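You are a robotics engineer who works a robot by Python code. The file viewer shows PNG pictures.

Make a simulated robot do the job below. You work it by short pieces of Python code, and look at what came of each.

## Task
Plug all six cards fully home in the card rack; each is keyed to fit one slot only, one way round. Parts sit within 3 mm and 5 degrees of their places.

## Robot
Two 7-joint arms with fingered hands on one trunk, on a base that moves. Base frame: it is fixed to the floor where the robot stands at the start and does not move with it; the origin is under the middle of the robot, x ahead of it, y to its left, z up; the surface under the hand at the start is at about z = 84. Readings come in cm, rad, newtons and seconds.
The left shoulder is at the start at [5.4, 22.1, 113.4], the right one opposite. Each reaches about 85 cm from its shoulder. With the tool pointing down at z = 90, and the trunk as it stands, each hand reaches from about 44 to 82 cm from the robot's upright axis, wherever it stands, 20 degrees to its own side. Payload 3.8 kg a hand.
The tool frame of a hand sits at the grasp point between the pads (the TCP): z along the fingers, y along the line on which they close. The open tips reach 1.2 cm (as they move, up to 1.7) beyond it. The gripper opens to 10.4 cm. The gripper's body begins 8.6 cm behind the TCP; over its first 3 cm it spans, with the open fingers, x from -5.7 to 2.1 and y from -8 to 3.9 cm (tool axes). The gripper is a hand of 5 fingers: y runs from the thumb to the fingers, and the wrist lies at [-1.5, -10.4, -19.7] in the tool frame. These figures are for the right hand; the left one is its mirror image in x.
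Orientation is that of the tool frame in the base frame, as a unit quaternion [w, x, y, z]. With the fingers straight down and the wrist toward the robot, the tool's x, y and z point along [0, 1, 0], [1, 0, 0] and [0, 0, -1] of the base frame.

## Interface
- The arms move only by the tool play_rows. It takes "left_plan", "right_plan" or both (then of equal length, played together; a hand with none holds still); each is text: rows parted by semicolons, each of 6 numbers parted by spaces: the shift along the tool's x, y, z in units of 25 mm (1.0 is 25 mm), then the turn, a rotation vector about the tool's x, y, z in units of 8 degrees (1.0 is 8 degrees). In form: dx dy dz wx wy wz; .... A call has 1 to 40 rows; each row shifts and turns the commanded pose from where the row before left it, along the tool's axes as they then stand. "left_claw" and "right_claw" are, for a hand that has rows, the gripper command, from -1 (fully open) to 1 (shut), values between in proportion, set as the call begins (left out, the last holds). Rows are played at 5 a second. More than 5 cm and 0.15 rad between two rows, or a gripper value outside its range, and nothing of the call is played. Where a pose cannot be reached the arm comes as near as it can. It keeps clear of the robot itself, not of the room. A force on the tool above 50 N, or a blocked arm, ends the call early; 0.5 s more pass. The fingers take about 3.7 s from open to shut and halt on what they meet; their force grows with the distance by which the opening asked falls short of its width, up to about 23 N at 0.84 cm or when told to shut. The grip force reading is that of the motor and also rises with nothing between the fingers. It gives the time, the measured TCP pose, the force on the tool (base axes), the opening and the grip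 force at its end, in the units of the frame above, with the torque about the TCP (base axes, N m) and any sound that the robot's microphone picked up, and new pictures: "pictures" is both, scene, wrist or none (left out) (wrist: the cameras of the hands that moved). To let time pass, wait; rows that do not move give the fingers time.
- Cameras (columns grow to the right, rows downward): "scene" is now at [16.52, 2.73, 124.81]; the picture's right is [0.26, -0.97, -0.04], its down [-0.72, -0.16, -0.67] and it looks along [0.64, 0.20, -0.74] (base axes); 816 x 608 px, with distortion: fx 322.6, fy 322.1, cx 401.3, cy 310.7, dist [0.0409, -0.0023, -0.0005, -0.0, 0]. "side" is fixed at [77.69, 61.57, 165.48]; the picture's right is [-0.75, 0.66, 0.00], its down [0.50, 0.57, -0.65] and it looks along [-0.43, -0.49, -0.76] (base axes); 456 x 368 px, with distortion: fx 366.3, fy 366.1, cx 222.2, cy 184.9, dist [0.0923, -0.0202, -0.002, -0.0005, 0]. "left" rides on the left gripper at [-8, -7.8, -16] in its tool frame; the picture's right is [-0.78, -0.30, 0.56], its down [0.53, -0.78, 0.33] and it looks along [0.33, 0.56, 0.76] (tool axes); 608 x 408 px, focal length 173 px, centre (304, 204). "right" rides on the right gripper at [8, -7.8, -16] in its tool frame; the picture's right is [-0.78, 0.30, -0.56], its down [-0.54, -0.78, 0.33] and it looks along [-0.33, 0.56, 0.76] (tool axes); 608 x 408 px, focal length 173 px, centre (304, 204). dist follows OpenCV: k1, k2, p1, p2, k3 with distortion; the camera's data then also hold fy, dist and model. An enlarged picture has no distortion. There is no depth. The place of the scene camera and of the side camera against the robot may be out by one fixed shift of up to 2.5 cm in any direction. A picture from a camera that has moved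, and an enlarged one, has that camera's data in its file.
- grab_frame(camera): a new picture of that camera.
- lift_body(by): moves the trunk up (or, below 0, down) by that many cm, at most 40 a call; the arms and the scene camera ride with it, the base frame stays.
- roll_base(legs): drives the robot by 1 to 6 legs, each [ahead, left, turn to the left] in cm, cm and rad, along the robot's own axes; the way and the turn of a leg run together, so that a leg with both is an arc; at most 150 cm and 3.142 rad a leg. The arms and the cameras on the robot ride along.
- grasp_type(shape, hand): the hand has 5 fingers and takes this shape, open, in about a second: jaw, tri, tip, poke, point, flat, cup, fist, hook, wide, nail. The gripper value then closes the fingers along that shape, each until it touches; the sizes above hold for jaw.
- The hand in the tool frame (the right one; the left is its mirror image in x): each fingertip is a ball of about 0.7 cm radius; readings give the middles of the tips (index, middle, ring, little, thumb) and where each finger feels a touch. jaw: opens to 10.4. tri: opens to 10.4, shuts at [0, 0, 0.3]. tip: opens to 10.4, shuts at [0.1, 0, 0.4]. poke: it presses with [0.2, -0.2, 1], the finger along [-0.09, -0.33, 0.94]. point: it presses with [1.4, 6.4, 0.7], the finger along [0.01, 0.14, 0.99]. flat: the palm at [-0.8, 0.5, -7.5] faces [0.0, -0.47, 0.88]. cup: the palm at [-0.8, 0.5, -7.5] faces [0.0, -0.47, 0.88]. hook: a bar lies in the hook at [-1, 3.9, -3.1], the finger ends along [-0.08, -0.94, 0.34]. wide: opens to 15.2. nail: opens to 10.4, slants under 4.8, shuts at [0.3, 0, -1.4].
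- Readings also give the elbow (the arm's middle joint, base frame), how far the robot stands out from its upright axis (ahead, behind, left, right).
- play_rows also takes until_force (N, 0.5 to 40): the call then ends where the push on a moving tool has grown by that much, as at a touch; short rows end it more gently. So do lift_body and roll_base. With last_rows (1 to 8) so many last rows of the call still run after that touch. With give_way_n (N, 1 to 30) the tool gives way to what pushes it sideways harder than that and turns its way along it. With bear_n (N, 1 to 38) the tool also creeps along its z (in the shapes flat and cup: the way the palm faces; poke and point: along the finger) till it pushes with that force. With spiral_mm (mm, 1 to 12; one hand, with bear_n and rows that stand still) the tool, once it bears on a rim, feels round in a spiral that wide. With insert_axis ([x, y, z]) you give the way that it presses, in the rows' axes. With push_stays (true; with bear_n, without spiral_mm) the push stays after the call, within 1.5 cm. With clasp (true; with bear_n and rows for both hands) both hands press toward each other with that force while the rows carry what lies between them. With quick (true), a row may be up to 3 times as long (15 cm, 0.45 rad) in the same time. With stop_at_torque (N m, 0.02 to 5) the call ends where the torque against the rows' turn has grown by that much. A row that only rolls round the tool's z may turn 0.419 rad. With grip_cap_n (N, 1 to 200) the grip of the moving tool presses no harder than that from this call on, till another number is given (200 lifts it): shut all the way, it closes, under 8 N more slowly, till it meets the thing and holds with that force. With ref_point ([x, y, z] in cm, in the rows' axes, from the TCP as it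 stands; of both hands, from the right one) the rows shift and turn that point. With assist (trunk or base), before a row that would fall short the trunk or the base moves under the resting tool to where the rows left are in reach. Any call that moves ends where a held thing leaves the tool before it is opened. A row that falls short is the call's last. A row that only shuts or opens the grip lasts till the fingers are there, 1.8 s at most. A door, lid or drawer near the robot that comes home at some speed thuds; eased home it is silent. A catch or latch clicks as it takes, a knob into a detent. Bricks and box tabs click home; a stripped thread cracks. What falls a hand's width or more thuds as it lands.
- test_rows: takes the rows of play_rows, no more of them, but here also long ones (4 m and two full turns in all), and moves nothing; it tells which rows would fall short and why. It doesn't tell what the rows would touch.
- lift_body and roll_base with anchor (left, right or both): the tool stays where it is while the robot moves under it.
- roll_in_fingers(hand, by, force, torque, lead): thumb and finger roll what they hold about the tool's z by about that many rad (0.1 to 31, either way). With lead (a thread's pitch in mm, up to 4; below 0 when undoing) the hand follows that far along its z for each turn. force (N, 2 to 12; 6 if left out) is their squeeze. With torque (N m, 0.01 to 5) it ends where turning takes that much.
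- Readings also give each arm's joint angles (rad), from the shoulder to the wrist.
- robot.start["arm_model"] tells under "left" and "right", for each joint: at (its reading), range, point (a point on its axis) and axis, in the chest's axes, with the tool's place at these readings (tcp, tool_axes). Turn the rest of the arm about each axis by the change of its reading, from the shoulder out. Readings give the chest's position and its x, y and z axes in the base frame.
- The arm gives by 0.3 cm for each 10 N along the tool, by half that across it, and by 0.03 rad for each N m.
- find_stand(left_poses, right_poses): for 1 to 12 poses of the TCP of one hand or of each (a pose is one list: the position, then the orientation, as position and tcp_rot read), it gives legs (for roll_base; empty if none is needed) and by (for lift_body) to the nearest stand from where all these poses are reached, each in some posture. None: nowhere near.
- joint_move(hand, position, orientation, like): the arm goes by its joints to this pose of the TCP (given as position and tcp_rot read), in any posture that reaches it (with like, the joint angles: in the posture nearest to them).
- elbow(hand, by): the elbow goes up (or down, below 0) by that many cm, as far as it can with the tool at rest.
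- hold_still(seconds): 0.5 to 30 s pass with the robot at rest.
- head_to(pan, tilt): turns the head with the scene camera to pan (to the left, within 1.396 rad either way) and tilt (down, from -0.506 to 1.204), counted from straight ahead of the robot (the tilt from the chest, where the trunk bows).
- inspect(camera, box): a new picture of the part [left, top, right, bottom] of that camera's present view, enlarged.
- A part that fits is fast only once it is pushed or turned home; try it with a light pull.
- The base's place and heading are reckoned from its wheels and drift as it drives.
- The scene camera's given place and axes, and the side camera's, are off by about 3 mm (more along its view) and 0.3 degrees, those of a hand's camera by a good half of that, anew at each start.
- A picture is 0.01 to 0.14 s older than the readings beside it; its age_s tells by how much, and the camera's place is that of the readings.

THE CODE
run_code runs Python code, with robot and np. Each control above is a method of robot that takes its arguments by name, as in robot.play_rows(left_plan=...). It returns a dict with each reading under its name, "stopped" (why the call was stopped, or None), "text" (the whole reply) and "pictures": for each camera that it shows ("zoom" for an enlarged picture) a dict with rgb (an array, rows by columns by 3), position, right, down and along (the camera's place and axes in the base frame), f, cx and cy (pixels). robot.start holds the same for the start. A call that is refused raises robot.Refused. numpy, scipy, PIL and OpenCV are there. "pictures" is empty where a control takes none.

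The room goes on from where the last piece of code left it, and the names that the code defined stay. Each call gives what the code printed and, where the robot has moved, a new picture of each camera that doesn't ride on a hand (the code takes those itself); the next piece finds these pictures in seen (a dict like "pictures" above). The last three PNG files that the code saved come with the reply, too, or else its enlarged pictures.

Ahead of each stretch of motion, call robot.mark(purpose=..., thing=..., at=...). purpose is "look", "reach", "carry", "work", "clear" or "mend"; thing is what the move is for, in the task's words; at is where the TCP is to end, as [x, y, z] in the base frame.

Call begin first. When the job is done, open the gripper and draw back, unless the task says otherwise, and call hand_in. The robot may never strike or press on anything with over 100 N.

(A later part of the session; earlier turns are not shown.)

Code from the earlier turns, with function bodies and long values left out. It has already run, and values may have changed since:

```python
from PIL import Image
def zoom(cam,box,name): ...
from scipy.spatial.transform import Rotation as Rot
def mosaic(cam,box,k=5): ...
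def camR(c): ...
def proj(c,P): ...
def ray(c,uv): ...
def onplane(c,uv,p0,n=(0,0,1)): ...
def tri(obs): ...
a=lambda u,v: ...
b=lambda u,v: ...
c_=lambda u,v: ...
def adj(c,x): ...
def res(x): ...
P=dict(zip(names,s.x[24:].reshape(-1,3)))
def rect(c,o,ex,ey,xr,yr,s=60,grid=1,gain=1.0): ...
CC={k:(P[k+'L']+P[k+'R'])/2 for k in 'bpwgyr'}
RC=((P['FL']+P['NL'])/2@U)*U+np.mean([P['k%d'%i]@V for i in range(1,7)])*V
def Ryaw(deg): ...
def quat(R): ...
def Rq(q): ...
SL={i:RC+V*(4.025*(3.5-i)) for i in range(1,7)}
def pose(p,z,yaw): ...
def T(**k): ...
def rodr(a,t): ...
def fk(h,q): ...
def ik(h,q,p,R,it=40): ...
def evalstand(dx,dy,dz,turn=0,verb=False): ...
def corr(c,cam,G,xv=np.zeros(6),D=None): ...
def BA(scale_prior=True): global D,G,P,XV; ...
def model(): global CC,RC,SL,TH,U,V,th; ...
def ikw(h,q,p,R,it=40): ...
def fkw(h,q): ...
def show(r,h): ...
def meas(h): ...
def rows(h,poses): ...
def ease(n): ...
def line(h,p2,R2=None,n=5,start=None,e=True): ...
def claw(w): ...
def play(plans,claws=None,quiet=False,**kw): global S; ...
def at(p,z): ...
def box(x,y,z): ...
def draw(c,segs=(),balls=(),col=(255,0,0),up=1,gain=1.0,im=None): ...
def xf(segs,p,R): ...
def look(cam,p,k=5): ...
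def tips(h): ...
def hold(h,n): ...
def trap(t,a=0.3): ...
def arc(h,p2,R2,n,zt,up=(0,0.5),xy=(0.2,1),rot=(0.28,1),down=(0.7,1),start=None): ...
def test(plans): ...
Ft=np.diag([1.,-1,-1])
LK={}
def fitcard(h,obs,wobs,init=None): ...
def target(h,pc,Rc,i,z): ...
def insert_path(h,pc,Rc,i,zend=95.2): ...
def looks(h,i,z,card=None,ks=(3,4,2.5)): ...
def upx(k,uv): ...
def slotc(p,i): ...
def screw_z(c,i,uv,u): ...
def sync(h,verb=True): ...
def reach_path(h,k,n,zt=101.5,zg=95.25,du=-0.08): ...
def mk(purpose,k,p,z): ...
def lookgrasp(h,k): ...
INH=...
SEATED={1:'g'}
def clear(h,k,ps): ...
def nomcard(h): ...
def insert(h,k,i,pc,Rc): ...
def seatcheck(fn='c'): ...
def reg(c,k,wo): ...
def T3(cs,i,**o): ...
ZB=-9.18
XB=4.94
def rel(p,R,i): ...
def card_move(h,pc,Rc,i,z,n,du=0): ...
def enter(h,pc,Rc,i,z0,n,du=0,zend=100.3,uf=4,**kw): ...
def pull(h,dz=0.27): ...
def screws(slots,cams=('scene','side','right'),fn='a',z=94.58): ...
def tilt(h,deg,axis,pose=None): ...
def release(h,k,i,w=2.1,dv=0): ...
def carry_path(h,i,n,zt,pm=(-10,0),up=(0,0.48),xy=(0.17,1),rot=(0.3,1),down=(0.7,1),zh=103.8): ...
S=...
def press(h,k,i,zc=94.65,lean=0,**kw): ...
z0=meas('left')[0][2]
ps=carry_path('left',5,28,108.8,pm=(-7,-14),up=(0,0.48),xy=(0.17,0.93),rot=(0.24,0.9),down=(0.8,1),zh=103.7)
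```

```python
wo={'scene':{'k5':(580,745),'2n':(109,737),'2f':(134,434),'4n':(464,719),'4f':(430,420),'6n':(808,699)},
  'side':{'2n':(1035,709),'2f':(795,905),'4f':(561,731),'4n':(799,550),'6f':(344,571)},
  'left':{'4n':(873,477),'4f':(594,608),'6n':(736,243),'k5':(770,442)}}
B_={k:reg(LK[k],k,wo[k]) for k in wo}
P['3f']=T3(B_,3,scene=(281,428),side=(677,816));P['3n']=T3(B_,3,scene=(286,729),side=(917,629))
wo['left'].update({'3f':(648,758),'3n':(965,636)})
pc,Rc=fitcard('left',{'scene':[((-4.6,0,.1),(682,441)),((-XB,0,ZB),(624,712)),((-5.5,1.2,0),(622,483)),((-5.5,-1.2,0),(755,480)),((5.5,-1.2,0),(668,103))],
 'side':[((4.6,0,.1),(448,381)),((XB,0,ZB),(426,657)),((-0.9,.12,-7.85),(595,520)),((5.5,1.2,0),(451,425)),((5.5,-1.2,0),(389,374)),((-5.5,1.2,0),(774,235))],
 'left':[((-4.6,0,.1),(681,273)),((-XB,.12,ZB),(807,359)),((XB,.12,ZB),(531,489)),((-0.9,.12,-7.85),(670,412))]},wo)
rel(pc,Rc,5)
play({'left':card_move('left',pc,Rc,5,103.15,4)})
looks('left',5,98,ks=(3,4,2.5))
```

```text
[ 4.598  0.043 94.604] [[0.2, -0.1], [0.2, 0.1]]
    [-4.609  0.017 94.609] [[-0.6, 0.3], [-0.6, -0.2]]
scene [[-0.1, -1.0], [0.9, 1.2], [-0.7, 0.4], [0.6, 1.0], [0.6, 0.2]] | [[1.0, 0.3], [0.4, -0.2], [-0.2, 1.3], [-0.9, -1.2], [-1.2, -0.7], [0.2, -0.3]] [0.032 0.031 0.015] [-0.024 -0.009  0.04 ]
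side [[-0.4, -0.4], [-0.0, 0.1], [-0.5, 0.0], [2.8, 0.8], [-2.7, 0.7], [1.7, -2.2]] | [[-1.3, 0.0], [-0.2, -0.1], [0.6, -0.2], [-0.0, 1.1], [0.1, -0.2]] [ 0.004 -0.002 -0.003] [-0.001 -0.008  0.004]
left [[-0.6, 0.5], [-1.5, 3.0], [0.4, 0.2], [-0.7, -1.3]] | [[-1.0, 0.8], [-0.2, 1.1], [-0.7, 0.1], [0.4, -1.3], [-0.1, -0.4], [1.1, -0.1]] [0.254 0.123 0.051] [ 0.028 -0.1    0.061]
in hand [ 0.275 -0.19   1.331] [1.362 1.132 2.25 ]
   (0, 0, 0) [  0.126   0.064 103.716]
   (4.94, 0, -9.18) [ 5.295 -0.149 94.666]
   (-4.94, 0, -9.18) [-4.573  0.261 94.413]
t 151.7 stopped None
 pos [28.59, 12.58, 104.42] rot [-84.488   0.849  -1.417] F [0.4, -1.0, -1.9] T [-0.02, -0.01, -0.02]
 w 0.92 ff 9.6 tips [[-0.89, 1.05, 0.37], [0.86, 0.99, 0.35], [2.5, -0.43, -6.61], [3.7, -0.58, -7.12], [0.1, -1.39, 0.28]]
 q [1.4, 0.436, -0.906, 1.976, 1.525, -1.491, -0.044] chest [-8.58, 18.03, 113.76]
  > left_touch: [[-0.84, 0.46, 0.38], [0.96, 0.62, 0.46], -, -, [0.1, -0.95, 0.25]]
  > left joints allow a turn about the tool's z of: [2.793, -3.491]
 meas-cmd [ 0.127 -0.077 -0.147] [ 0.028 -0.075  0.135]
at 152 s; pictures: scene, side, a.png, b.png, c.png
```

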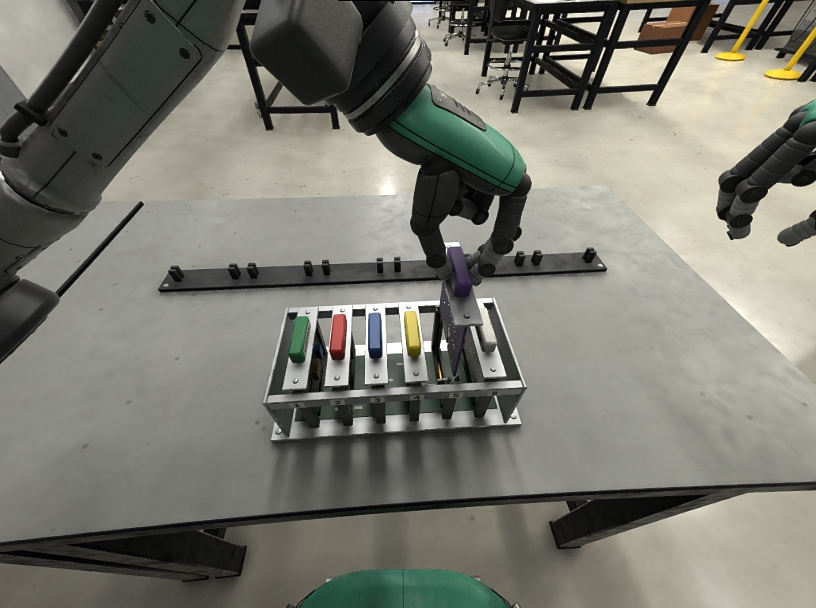

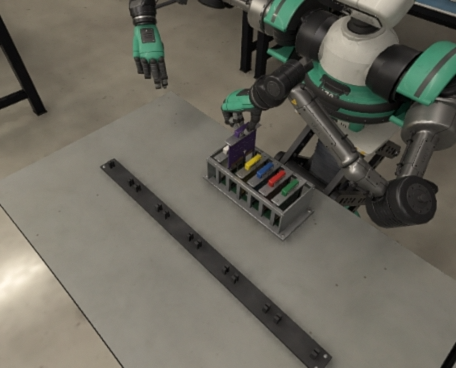

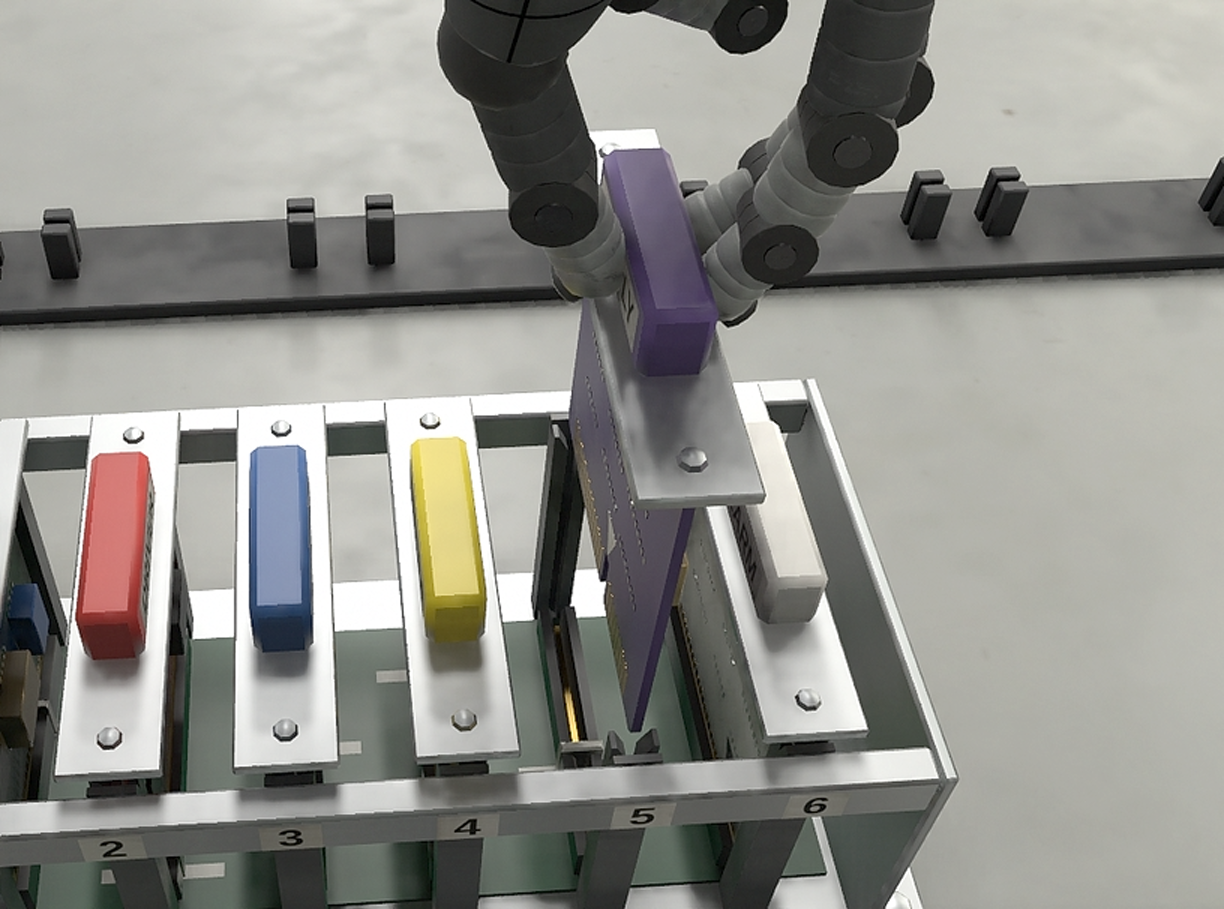

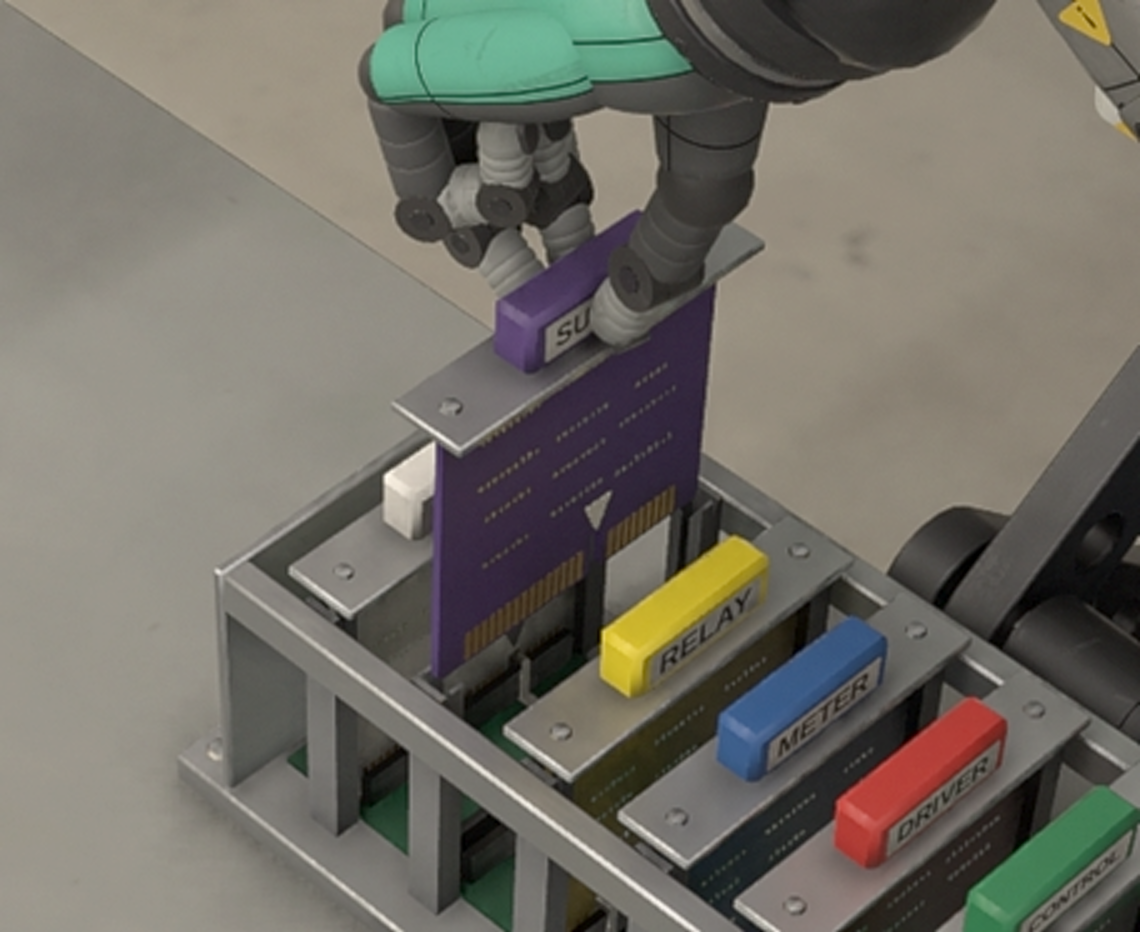

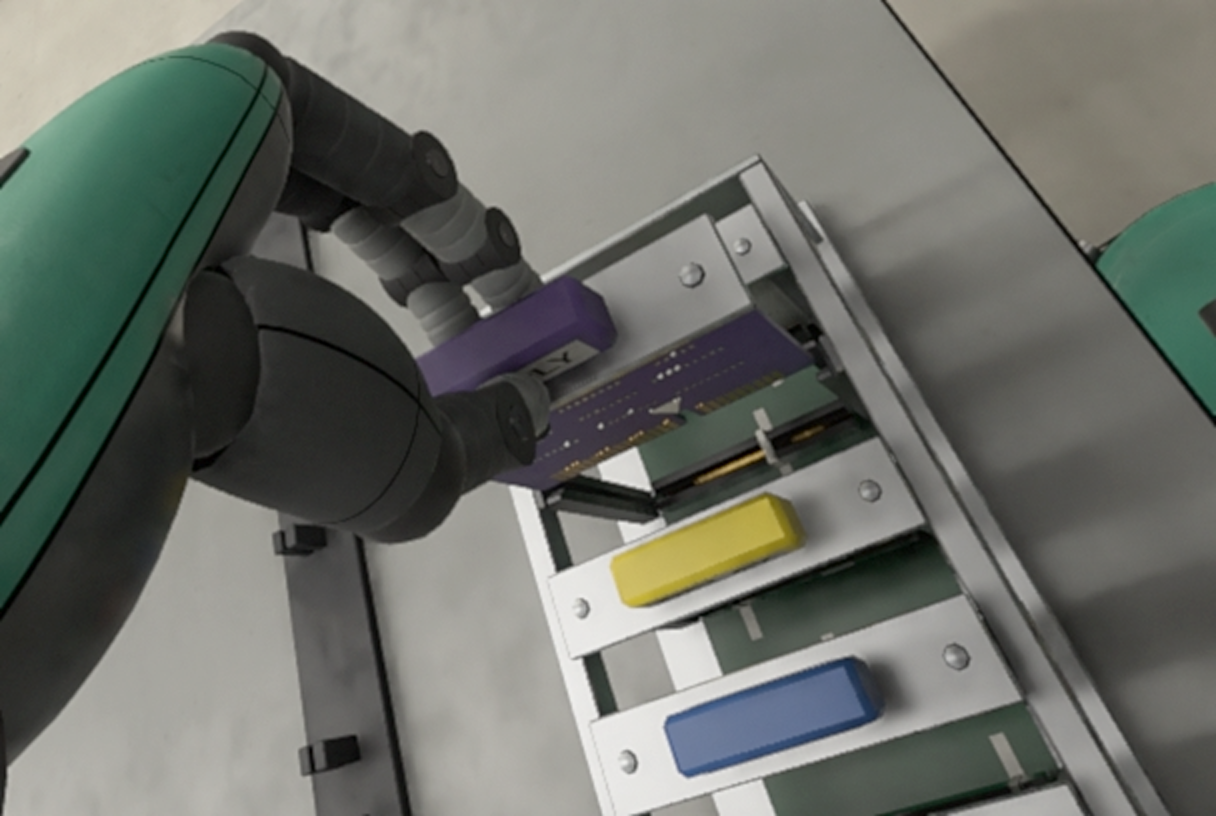

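```python
wo['left']={'4n':(870,490),'4f':(581,607),'6n':(742,245),'k5':(767,447),'3f':(627,761),'3n':(956,656)}
pc,Rc=fitcard('left',{'scene':[((-4.6,0,.1),(693,459)),((-XB,0,ZB),(635,731)),((-5.5,1.2,0),(636,501)),((-5.5,-1.2,0),(766,495)),((5.5,-1.2,0),(655,129))],
 'side':[((4.6,0,.1),(451,406)),((XB,0,ZB),(437,676)),((-0.9,.12,-7.85),(596,532)),((5.5,1.2,0),(459,449)),((5.5,-1.2,0),(392,402)),((-5.5,1.2,0),(765,242))],
 'left':[((-4.6,0,.1),(692,274)),((-XB,.12,ZB),(817,360)),((XB,.12,ZB),(541,490)),((-0.9,.12,-7.85),(680,413))]},wo)
rel(pc,Rc,5)
e=[slotc(pc+Rc@[s_*XB,0,ZB],5)[:2]-[s_*XB,0] for s_ in (1,-1)]
if np.abs(e).max()<0.22:
    enter('left',pc,Rc,5,103.1,2)
    looks('left',5,95,ks=(4,5,3))
```

```text
scene [[-0.7, -1.1], [-0.4, 1.2], [-0.3, 1.5], [1.0, 0.7], [0.6, -0.2]] | [[1.1, 0.3], [0.5, -0.2], [-0.2, 1.3], [-0.8, -1.2], [-1.2, -0.7], [0.2, -0.3]] [0.029 0.032 0.013] [-0.023 -0.015  0.038]
side [[0.5, -0.4], [-0.4, 0.1], [0.4, -0.8], [1.5, 2.1], [-2.0, 0.3], [1.7, -1.3]] | [[-1.3, -0.0], [-0.2, -0.2], [0.6, -0.3], [-0.1, 1.0], [0.1, -0.3]] [ 0.004 -0.002 -0.004] [-0.001 -0.008  0.003]
left [[-1.3, -0.6], [-1.7, 2.7], [0.2, -0.0], [-0.9, -1.7]] | [[-0.8, 1.1], [-0.4, 1.5], [0.6, 0.5], [-0.1, -1.6], [0.8, -0.3], [0.4, -0.1]] [0.207 0.166 0.018] [ 0.054 -0.077  0.057]
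in hand [ 0.31  -0.29   1.302] [1.5   1.138 2.044]
   (0, 0, 0) [  0.122   0.008 103.106]
   (4.94, 0, -9.18) [ 5.09   0.051 93.942]
   (-4.94, 0, -9.18) [-4.79   0.014 93.911]
t 154.2 stopped None
 pos [28.53, 12.64, 101.59] rot [-84.488   0.849  -1.417] F [0.1, -0.2, -0.8] T [0.03, -0.02, 0.01]
 w 0.89 ff 9.8 tips [[-0.92, 0.81, 0.45], [0.86, 0.99, 0.35], [2.5, -0.43, -6.61], [3.7, -0.58, -7.12], [0.05, -1.39, 0.3]]
 q [1.342, 0.459, -0.935, 2.005, 1.478, -1.45, -0.061] chest [-8.57, 18.03, 113.76]
  > left_touch: [[-0.94, 0.46, 0.43], [0.85, 0.45, 0.24], -, -, [0.1, -0.86, 0.29]]
  > left joints allow a turn about the tool's z of: [2.793, -3.491]
 meas-cmd [ 0.122  0.031 -0.099] [ 0.181 -0.205  0.283]
at 154 s; pictures: scene, side, a.png, b.png, c.png
```

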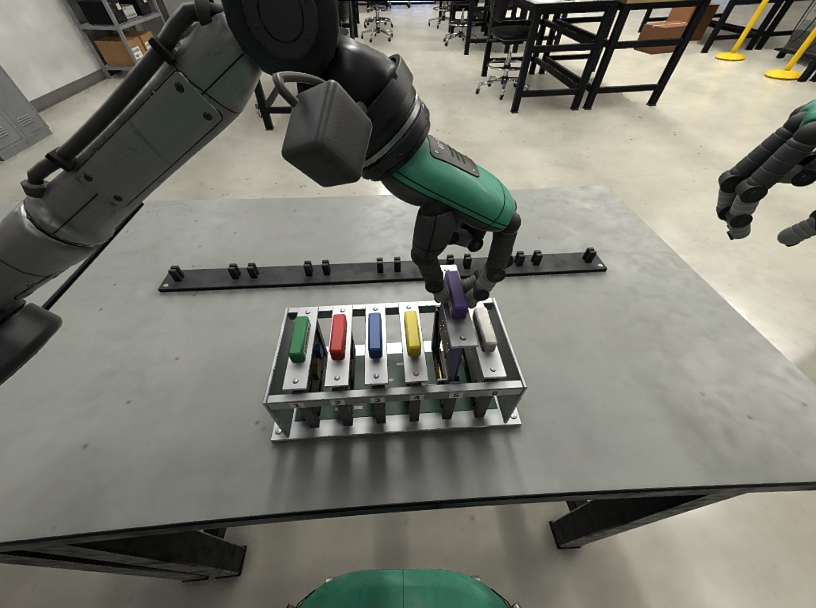

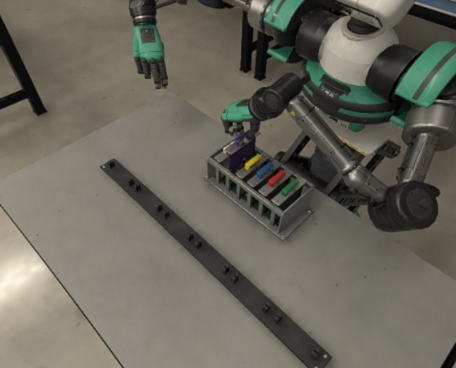

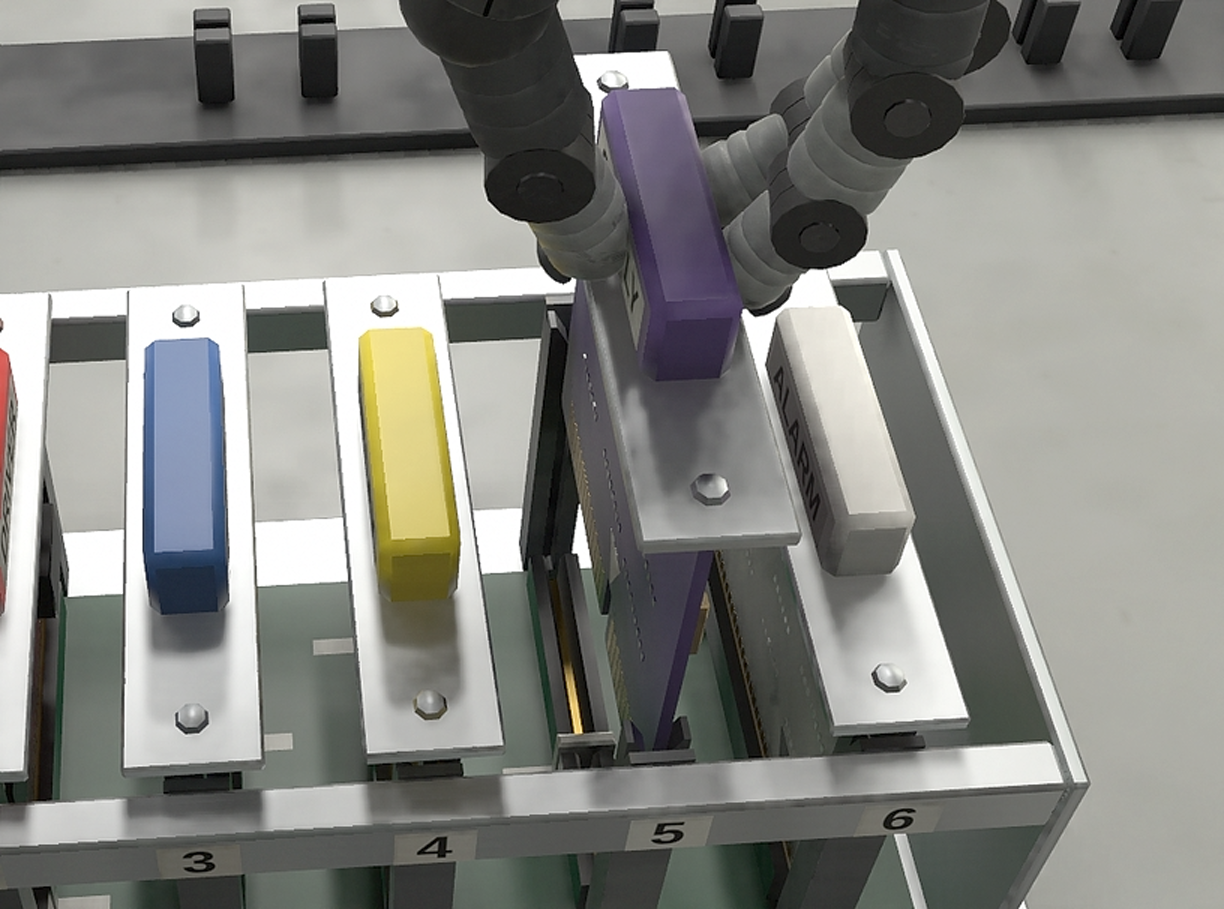

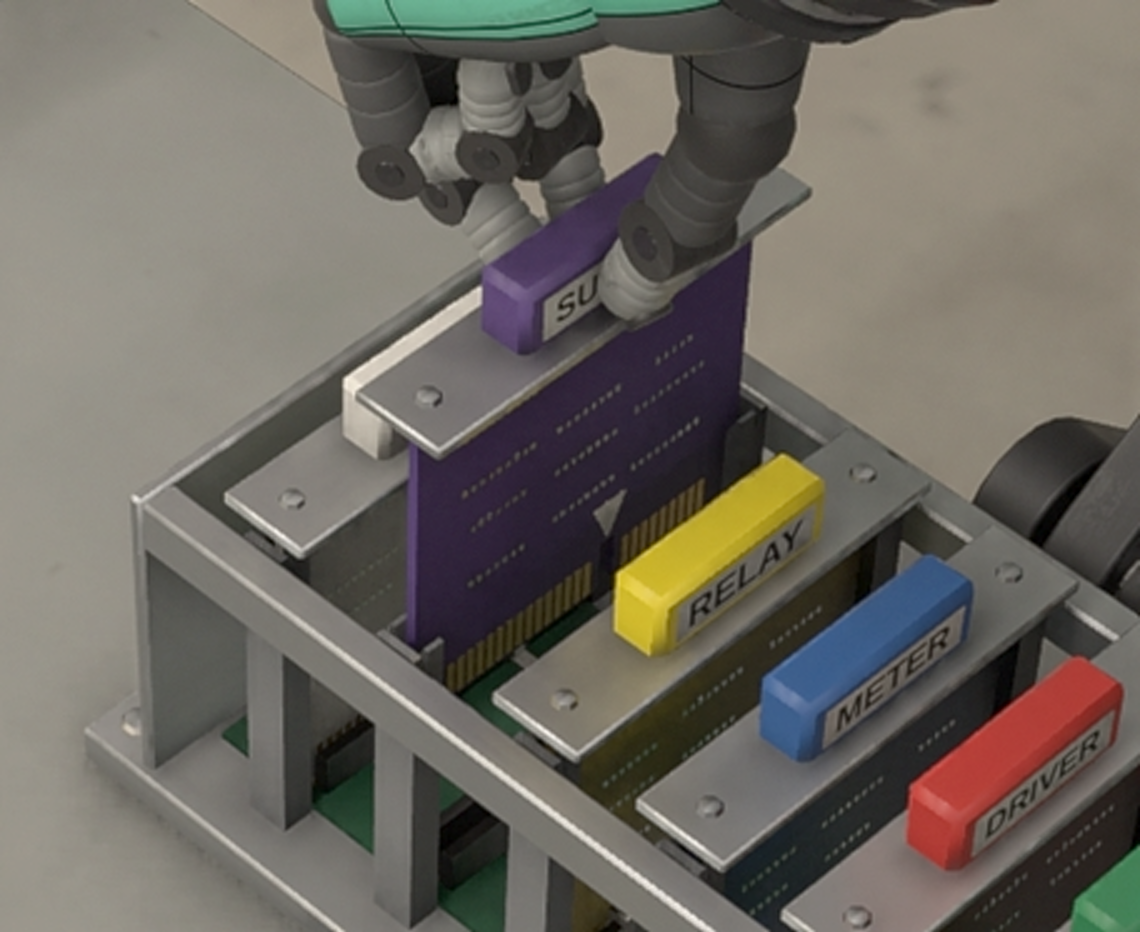

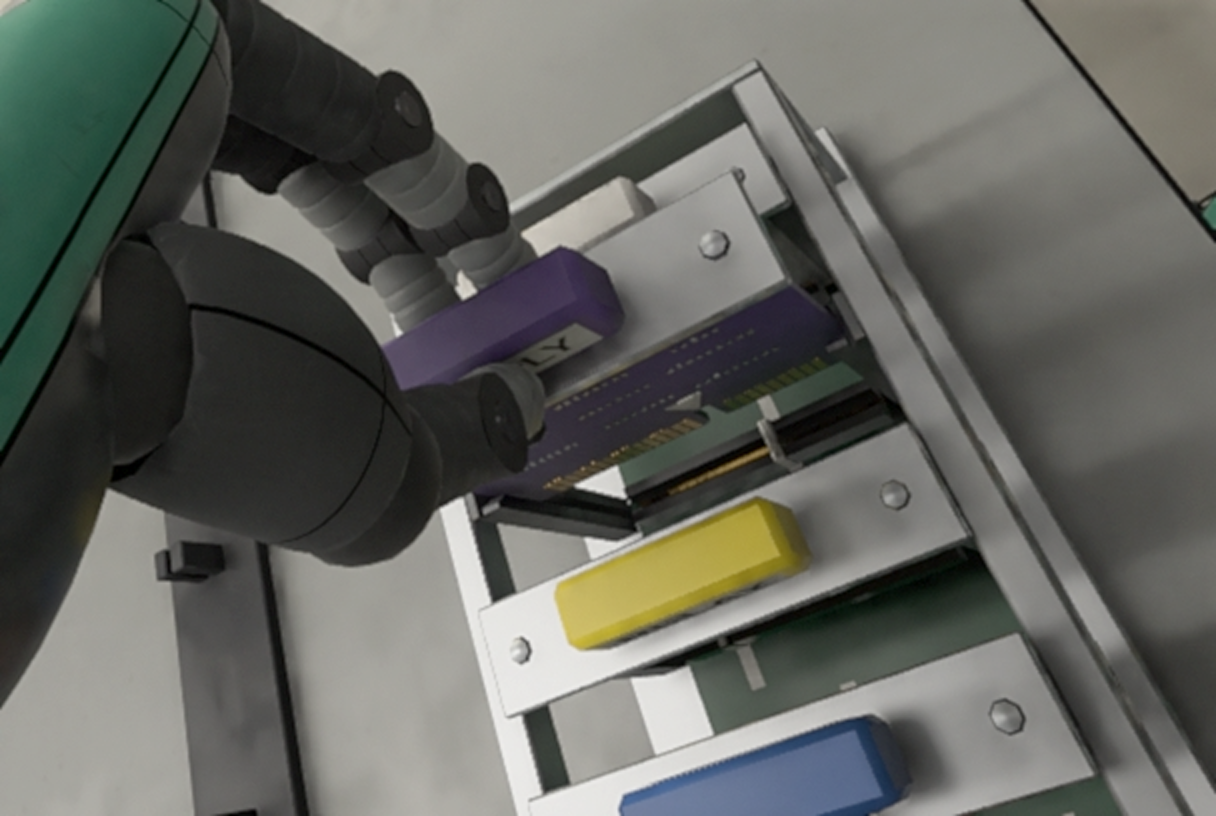

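```python
press('left','p',5,zc=94.62,lean=-4,grip_cap_n=15)
screws([5,6],('scene','side','left'))
```

```text
every row is in reach
left fingertips at the last pose, as now bent (base frame): [[27.6, 11.6, 94.3], [29.4, 11.6, 94.2], [31.0, 13.9, 101.0], [32.2, 14.1, 101.5], [28.3, 13.9, 94.1]]
t 158.4 stopped None
 pos [28.32, 12.64, 95.82] rot [-84.827   0.184  -6.088] F [1.7, 4.9, 24.9] T [0.18, -0.03, -0.04]
 w 0.88 ff 15.7 tips [[-0.78, 1.05, 0.35], [0.86, 0.99, 0.35], [2.5, -0.43, -6.61], [3.7, -0.58, -7.12], [0.17, -1.22, 0.24]]
 q [1.166, 0.545, -0.963, 2.066, 1.391, -1.29, -0.161] chest [-8.56, 18.26, 113.85]
  > left_touch: [[-0.71, 0.53, 0.38], [0.85, 0.63, 0.28], -, -, [0.09, -1.02, 0.48]]
  > left joints allow a turn about the tool's z of: [2.967, -2.793]
  > heard: snap
 meas-cmd [-0.087  0.009  1.191] [-0.502 -0.654  0.019]
at 158 s; pictures: scene, side, a.png
```

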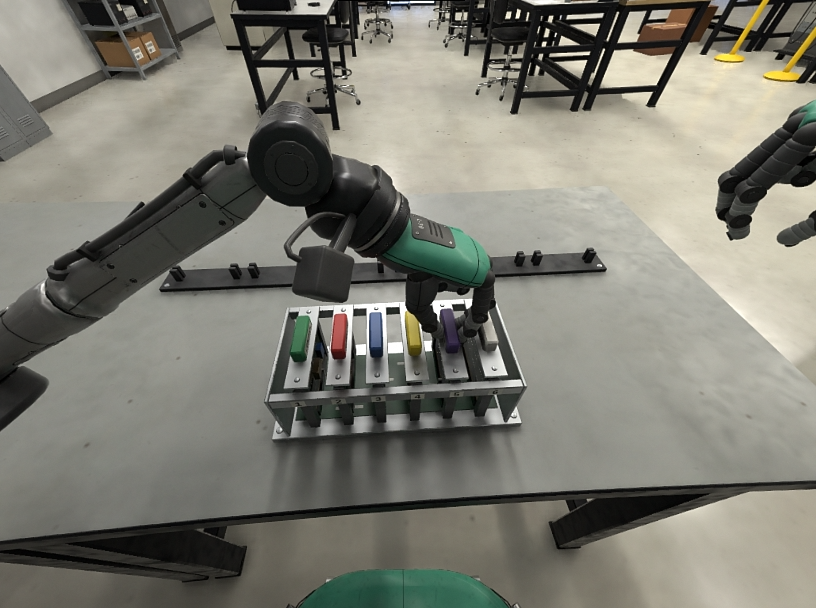

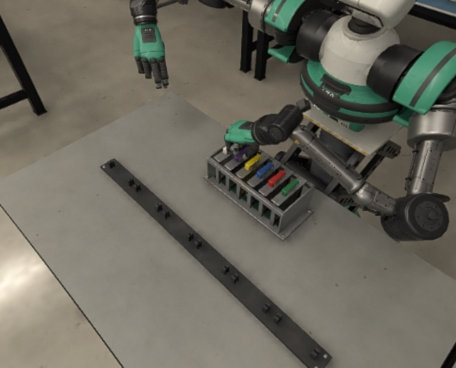

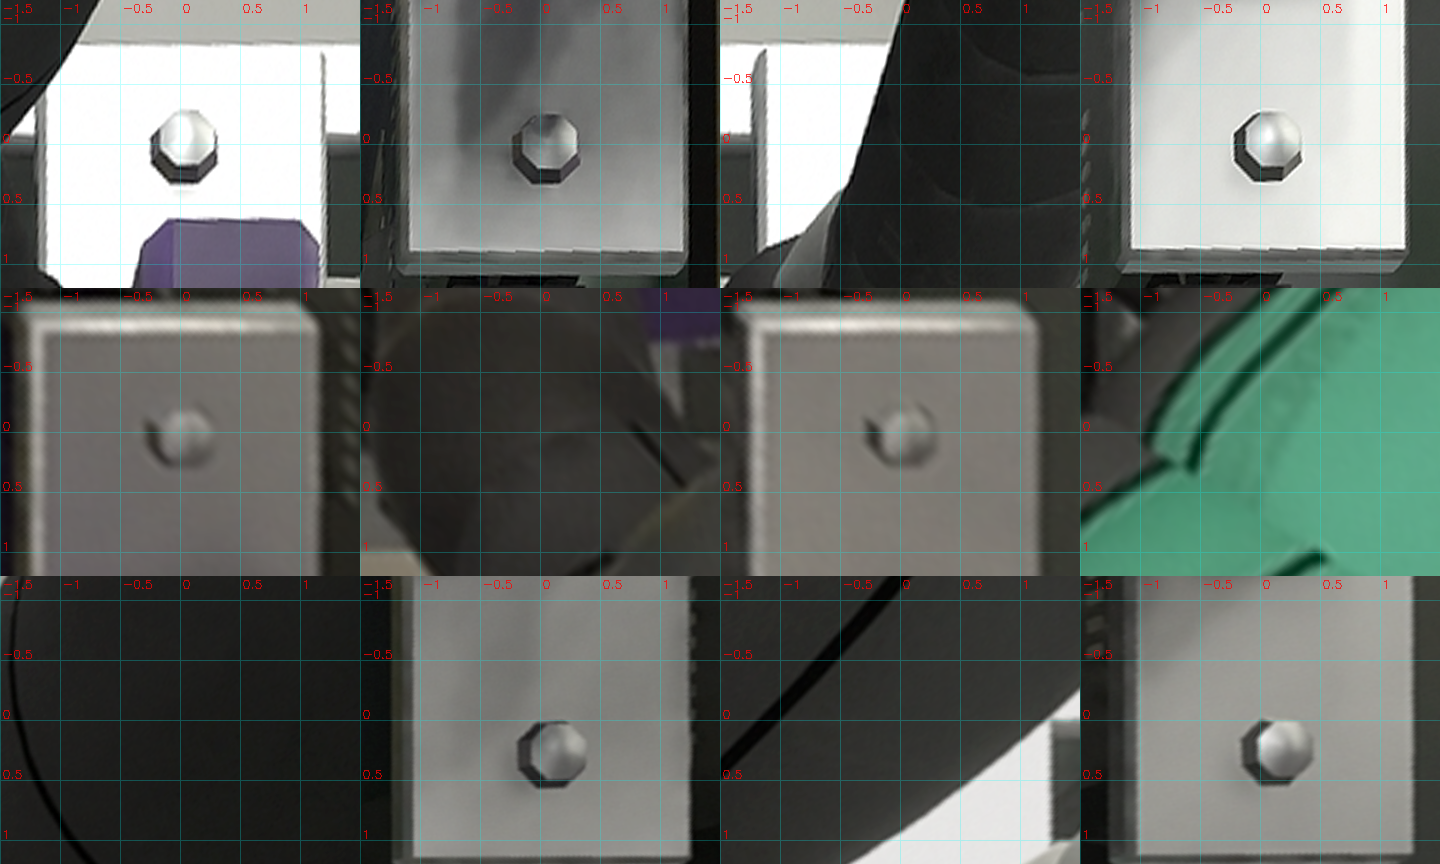

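```python
SEATED[5]='p'
z0=meas('left')[0][2]
pull('left',0.36)
if meas('left')[0][2]<z0+0.35 and S['left_contact_force'][2]<-2 and release('left','p',5,w=1.75,dv=0.1):
    mk('clear','p',[31,48],107.0)
    ps=arc('left',np.array([31,48,107.]),Ryaw(-57),20,107,up=(0,0.5),xy=(0.22,1),rot=(0.25,1))
    if 'every row is in reach' in test({'left':ps}):
        play({'left':ps[:5]})
        if not S['stopped']:
            play({'left':ps[5:],'right':hold('right',15)},{'left':-1.0,'right':-1.0})
    screws([1,2,3],('scene','side'),'a');screws([4,5,6],('scene','side'),'b')
    Image.fromarray(draw(look('scene',at(RC,91),2.8),up=1.5,gain=1.3)).save('c.png')
```

```text
t 159.7 stopped None
 pos [28.49, 12.65, 95.81] rot [-84.679   0.89   -5.549] F [0.5, 2.0, -2.6] T [0.04, 0.01, -0.02]
 w 0.8 ff 15.0 tips [[-0.84, 0.89, 0.42], [0.86, 0.99, 0.35], [2.5, -0.43, -6.61], [3.7, -0.58, -7.12], [0.12, -1.33, 0.29]]
 q [1.175, 0.538, -0.962, 2.063, 1.4, -1.304, -0.15] chest [-8.4, 18.27, 113.69]
  > left_touch: [[-0.8, 0.56, 0.39], [1.07, 0.47, 0.38], -, -, [-0.02, -0.96, 0.31]]
  > left joints allow a turn about the tool's z of: [2.967, -3.491]
 meas-cmd [ 0.083  0.019 -0.37 ] [0.04  0.063 0.095]
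t 161.6 stopped None
 pos [28.5, 12.76, 96.2] rot [-84.683   0.76   -5.886] F [-0.7, 1.8, 1.5] T [-0.09, -0.04, -0.01]
 w 1.73 ff 0.1 tips [[-0.78, 1.34, 0.41], [1.03, 1.66, 0.39], [2.5, -0.43, -6.61], [3.7, -0.58, -7.12], [0.06, -1.65, 0.22]]
 q [1.176, 0.541, -0.955, 2.066, 1.405, -1.304, -0.15] chest [-8.43, 18.28, 113.7]
  > left_touch: [-, [0.99, 3.34, 0.13], -, -, -]
  > left joints allow a turn about the tool's z of: [2.967, -3.491]
 meas-cmd [ 0.099  0.029 -0.18 ] [-0.298 -0.066  0.104]
every row is in reach
left fingertips at the last pose, as now bent (base frame): [[31.0, 46.4, 106.4], [32.7, 47.2, 106.4], [32.8, 49.7, 113.4], [33.8, 50.4, 113.9], [30.1, 49.5, 106.6]]
t 163.1 stopped None
 pos [28.38, 12.87, 101.45] rot [-84.678   0.879  -5.777] F [-0.3, -0.3, -0.5] T [0.01, 0.01, 0.03]
 w 1.57 ff 0.0 tips [[-0.88, 1.54, 0.32], [0.9, 1.67, 0.38], [2.49, -0.63, -5.63], [3.67, -0.8, -6.22], [0.17, -1.72, 0.28]]
 q [1.278, 0.501, -0.894, 2.042, 1.487, -1.393, -0.098] chest [-8.43, 18.23, 113.7]
  > left joints allow a turn about the tool's z of: [2.793, -3.491]
 meas-cmd [-0.031  0.015 -0.24 ] [-0.189  0.053  0.097]
t 166.6 stopped None
 pos [30.87, 47.89, 106.88] rot [-57.008  -0.098  -0.33 ] F [0.3, 0.0, -0.1] T [-0.02, 0.0, 0.01]
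 w 10.16 ff 0.1 tips [[-0.92, 5.92, 0.36], [0.84, 5.89, 0.3], [2.47, -0.7, -5.52], [3.65, -0.76, -6.23], [-0.03, -5.86, 0.15]]
 q [0.829, 1.58, -0.267, 2.028, 2.07, -1.353, -0.482] chest [-8.44, 18.25, 113.74]
  > left joints allow a turn about the tool's z of: [1.222, -3.316]
  > right joints allow a turn about the tool's z of: [1.92, -1.047]
 meas-cmd [-0.13 -0.11 -0.12] [-0.33  -0.098 -0.008]
t 166.6 stopped None
 pos [32.86, -15.96, 105.07] rot [59.982  0.081  0.14 ] F [0.0, 0.9, -0.1] T [-0.02, 0.01, 0.0]
 w 9.74 ff 0.0 tips [[0.83, 5.72, 0.34], [-0.77, 5.94, 0.39], [-2.41, -0.68, -5.49], [-3.64, -0.81, -6.21], [-0.03, -5.94, 0.19]]
 q [1.466, 1.546, -0.969, 1.868, 2.082, -1.395, -0.681] chest [-8.44, 18.25, 113.74]
  > left joints allow a turn about the tool's z of: [1.222, -3.316]
  > right joints allow a turn about the tool's z of: [1.92, -1.047]
 meas-cmd [-0.14  0.04  0.07] [ 0.14   0.081 -0.018]
at 170 s; pictures: scene, side, c.png
```

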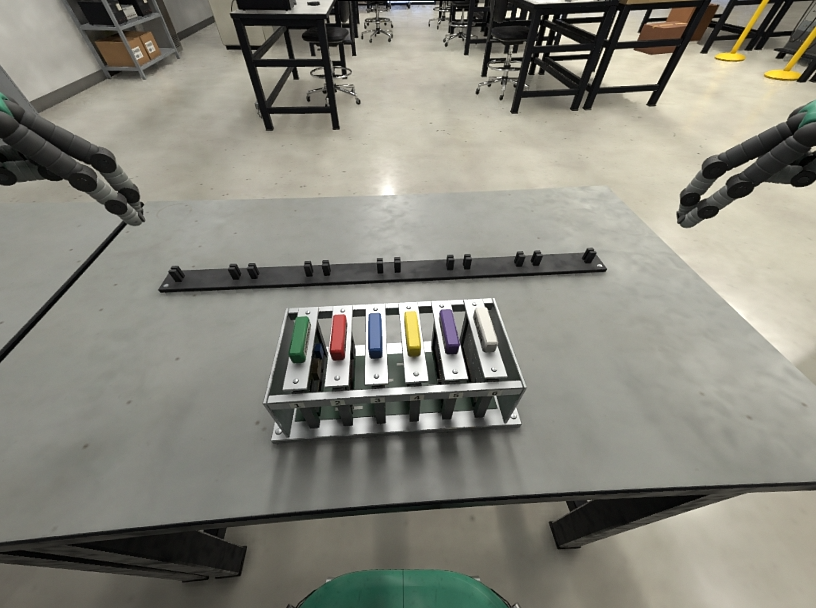

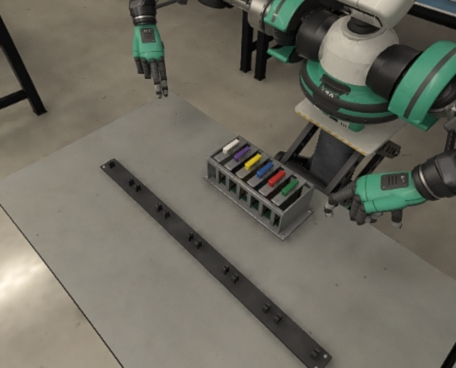

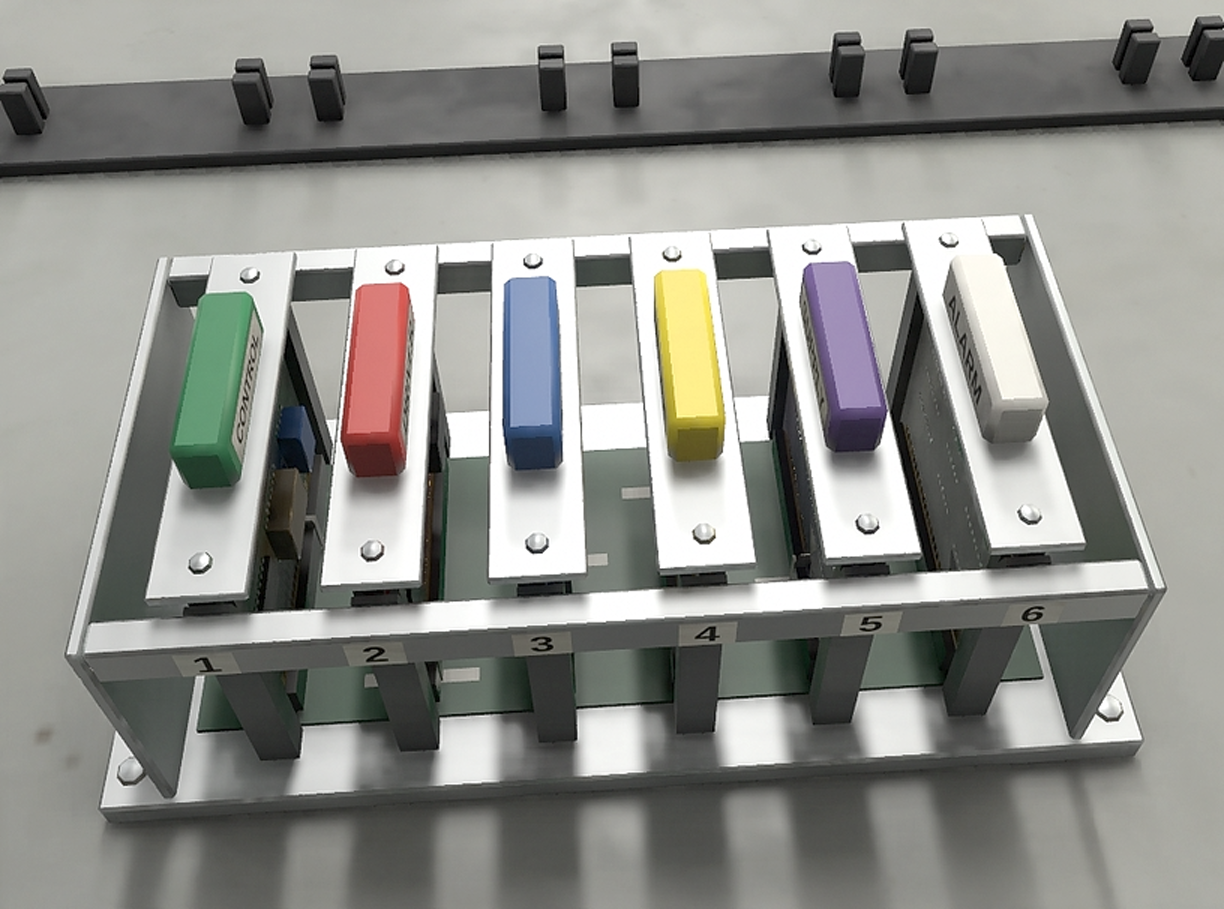

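```python
screws([1,2,3],('scene','side'),'f1');screws([4,5,6],('scene','side'),'f2')
im=np.vstack([np.array(Image.open('f1.png')),np.array(Image.open('f2.png'))])
Image.fromarray(im).resize((1620,864),Image.LANCZOS).save('final.png')
```

```text
at 175 s; pictures: final.png
```

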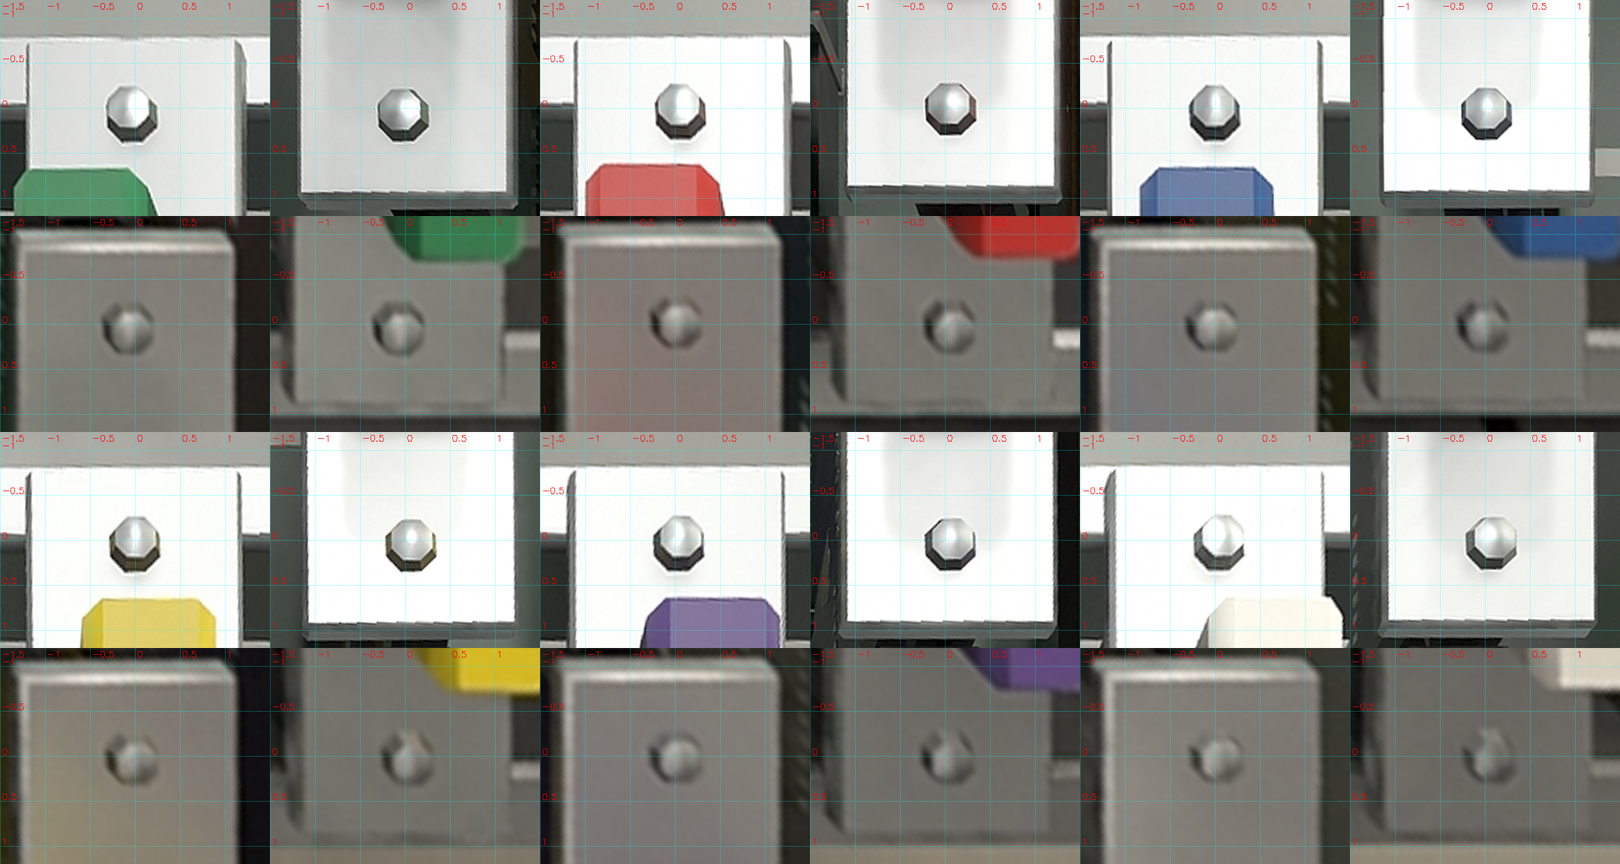

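Request:
hand_in()

```text
Handed in.
```

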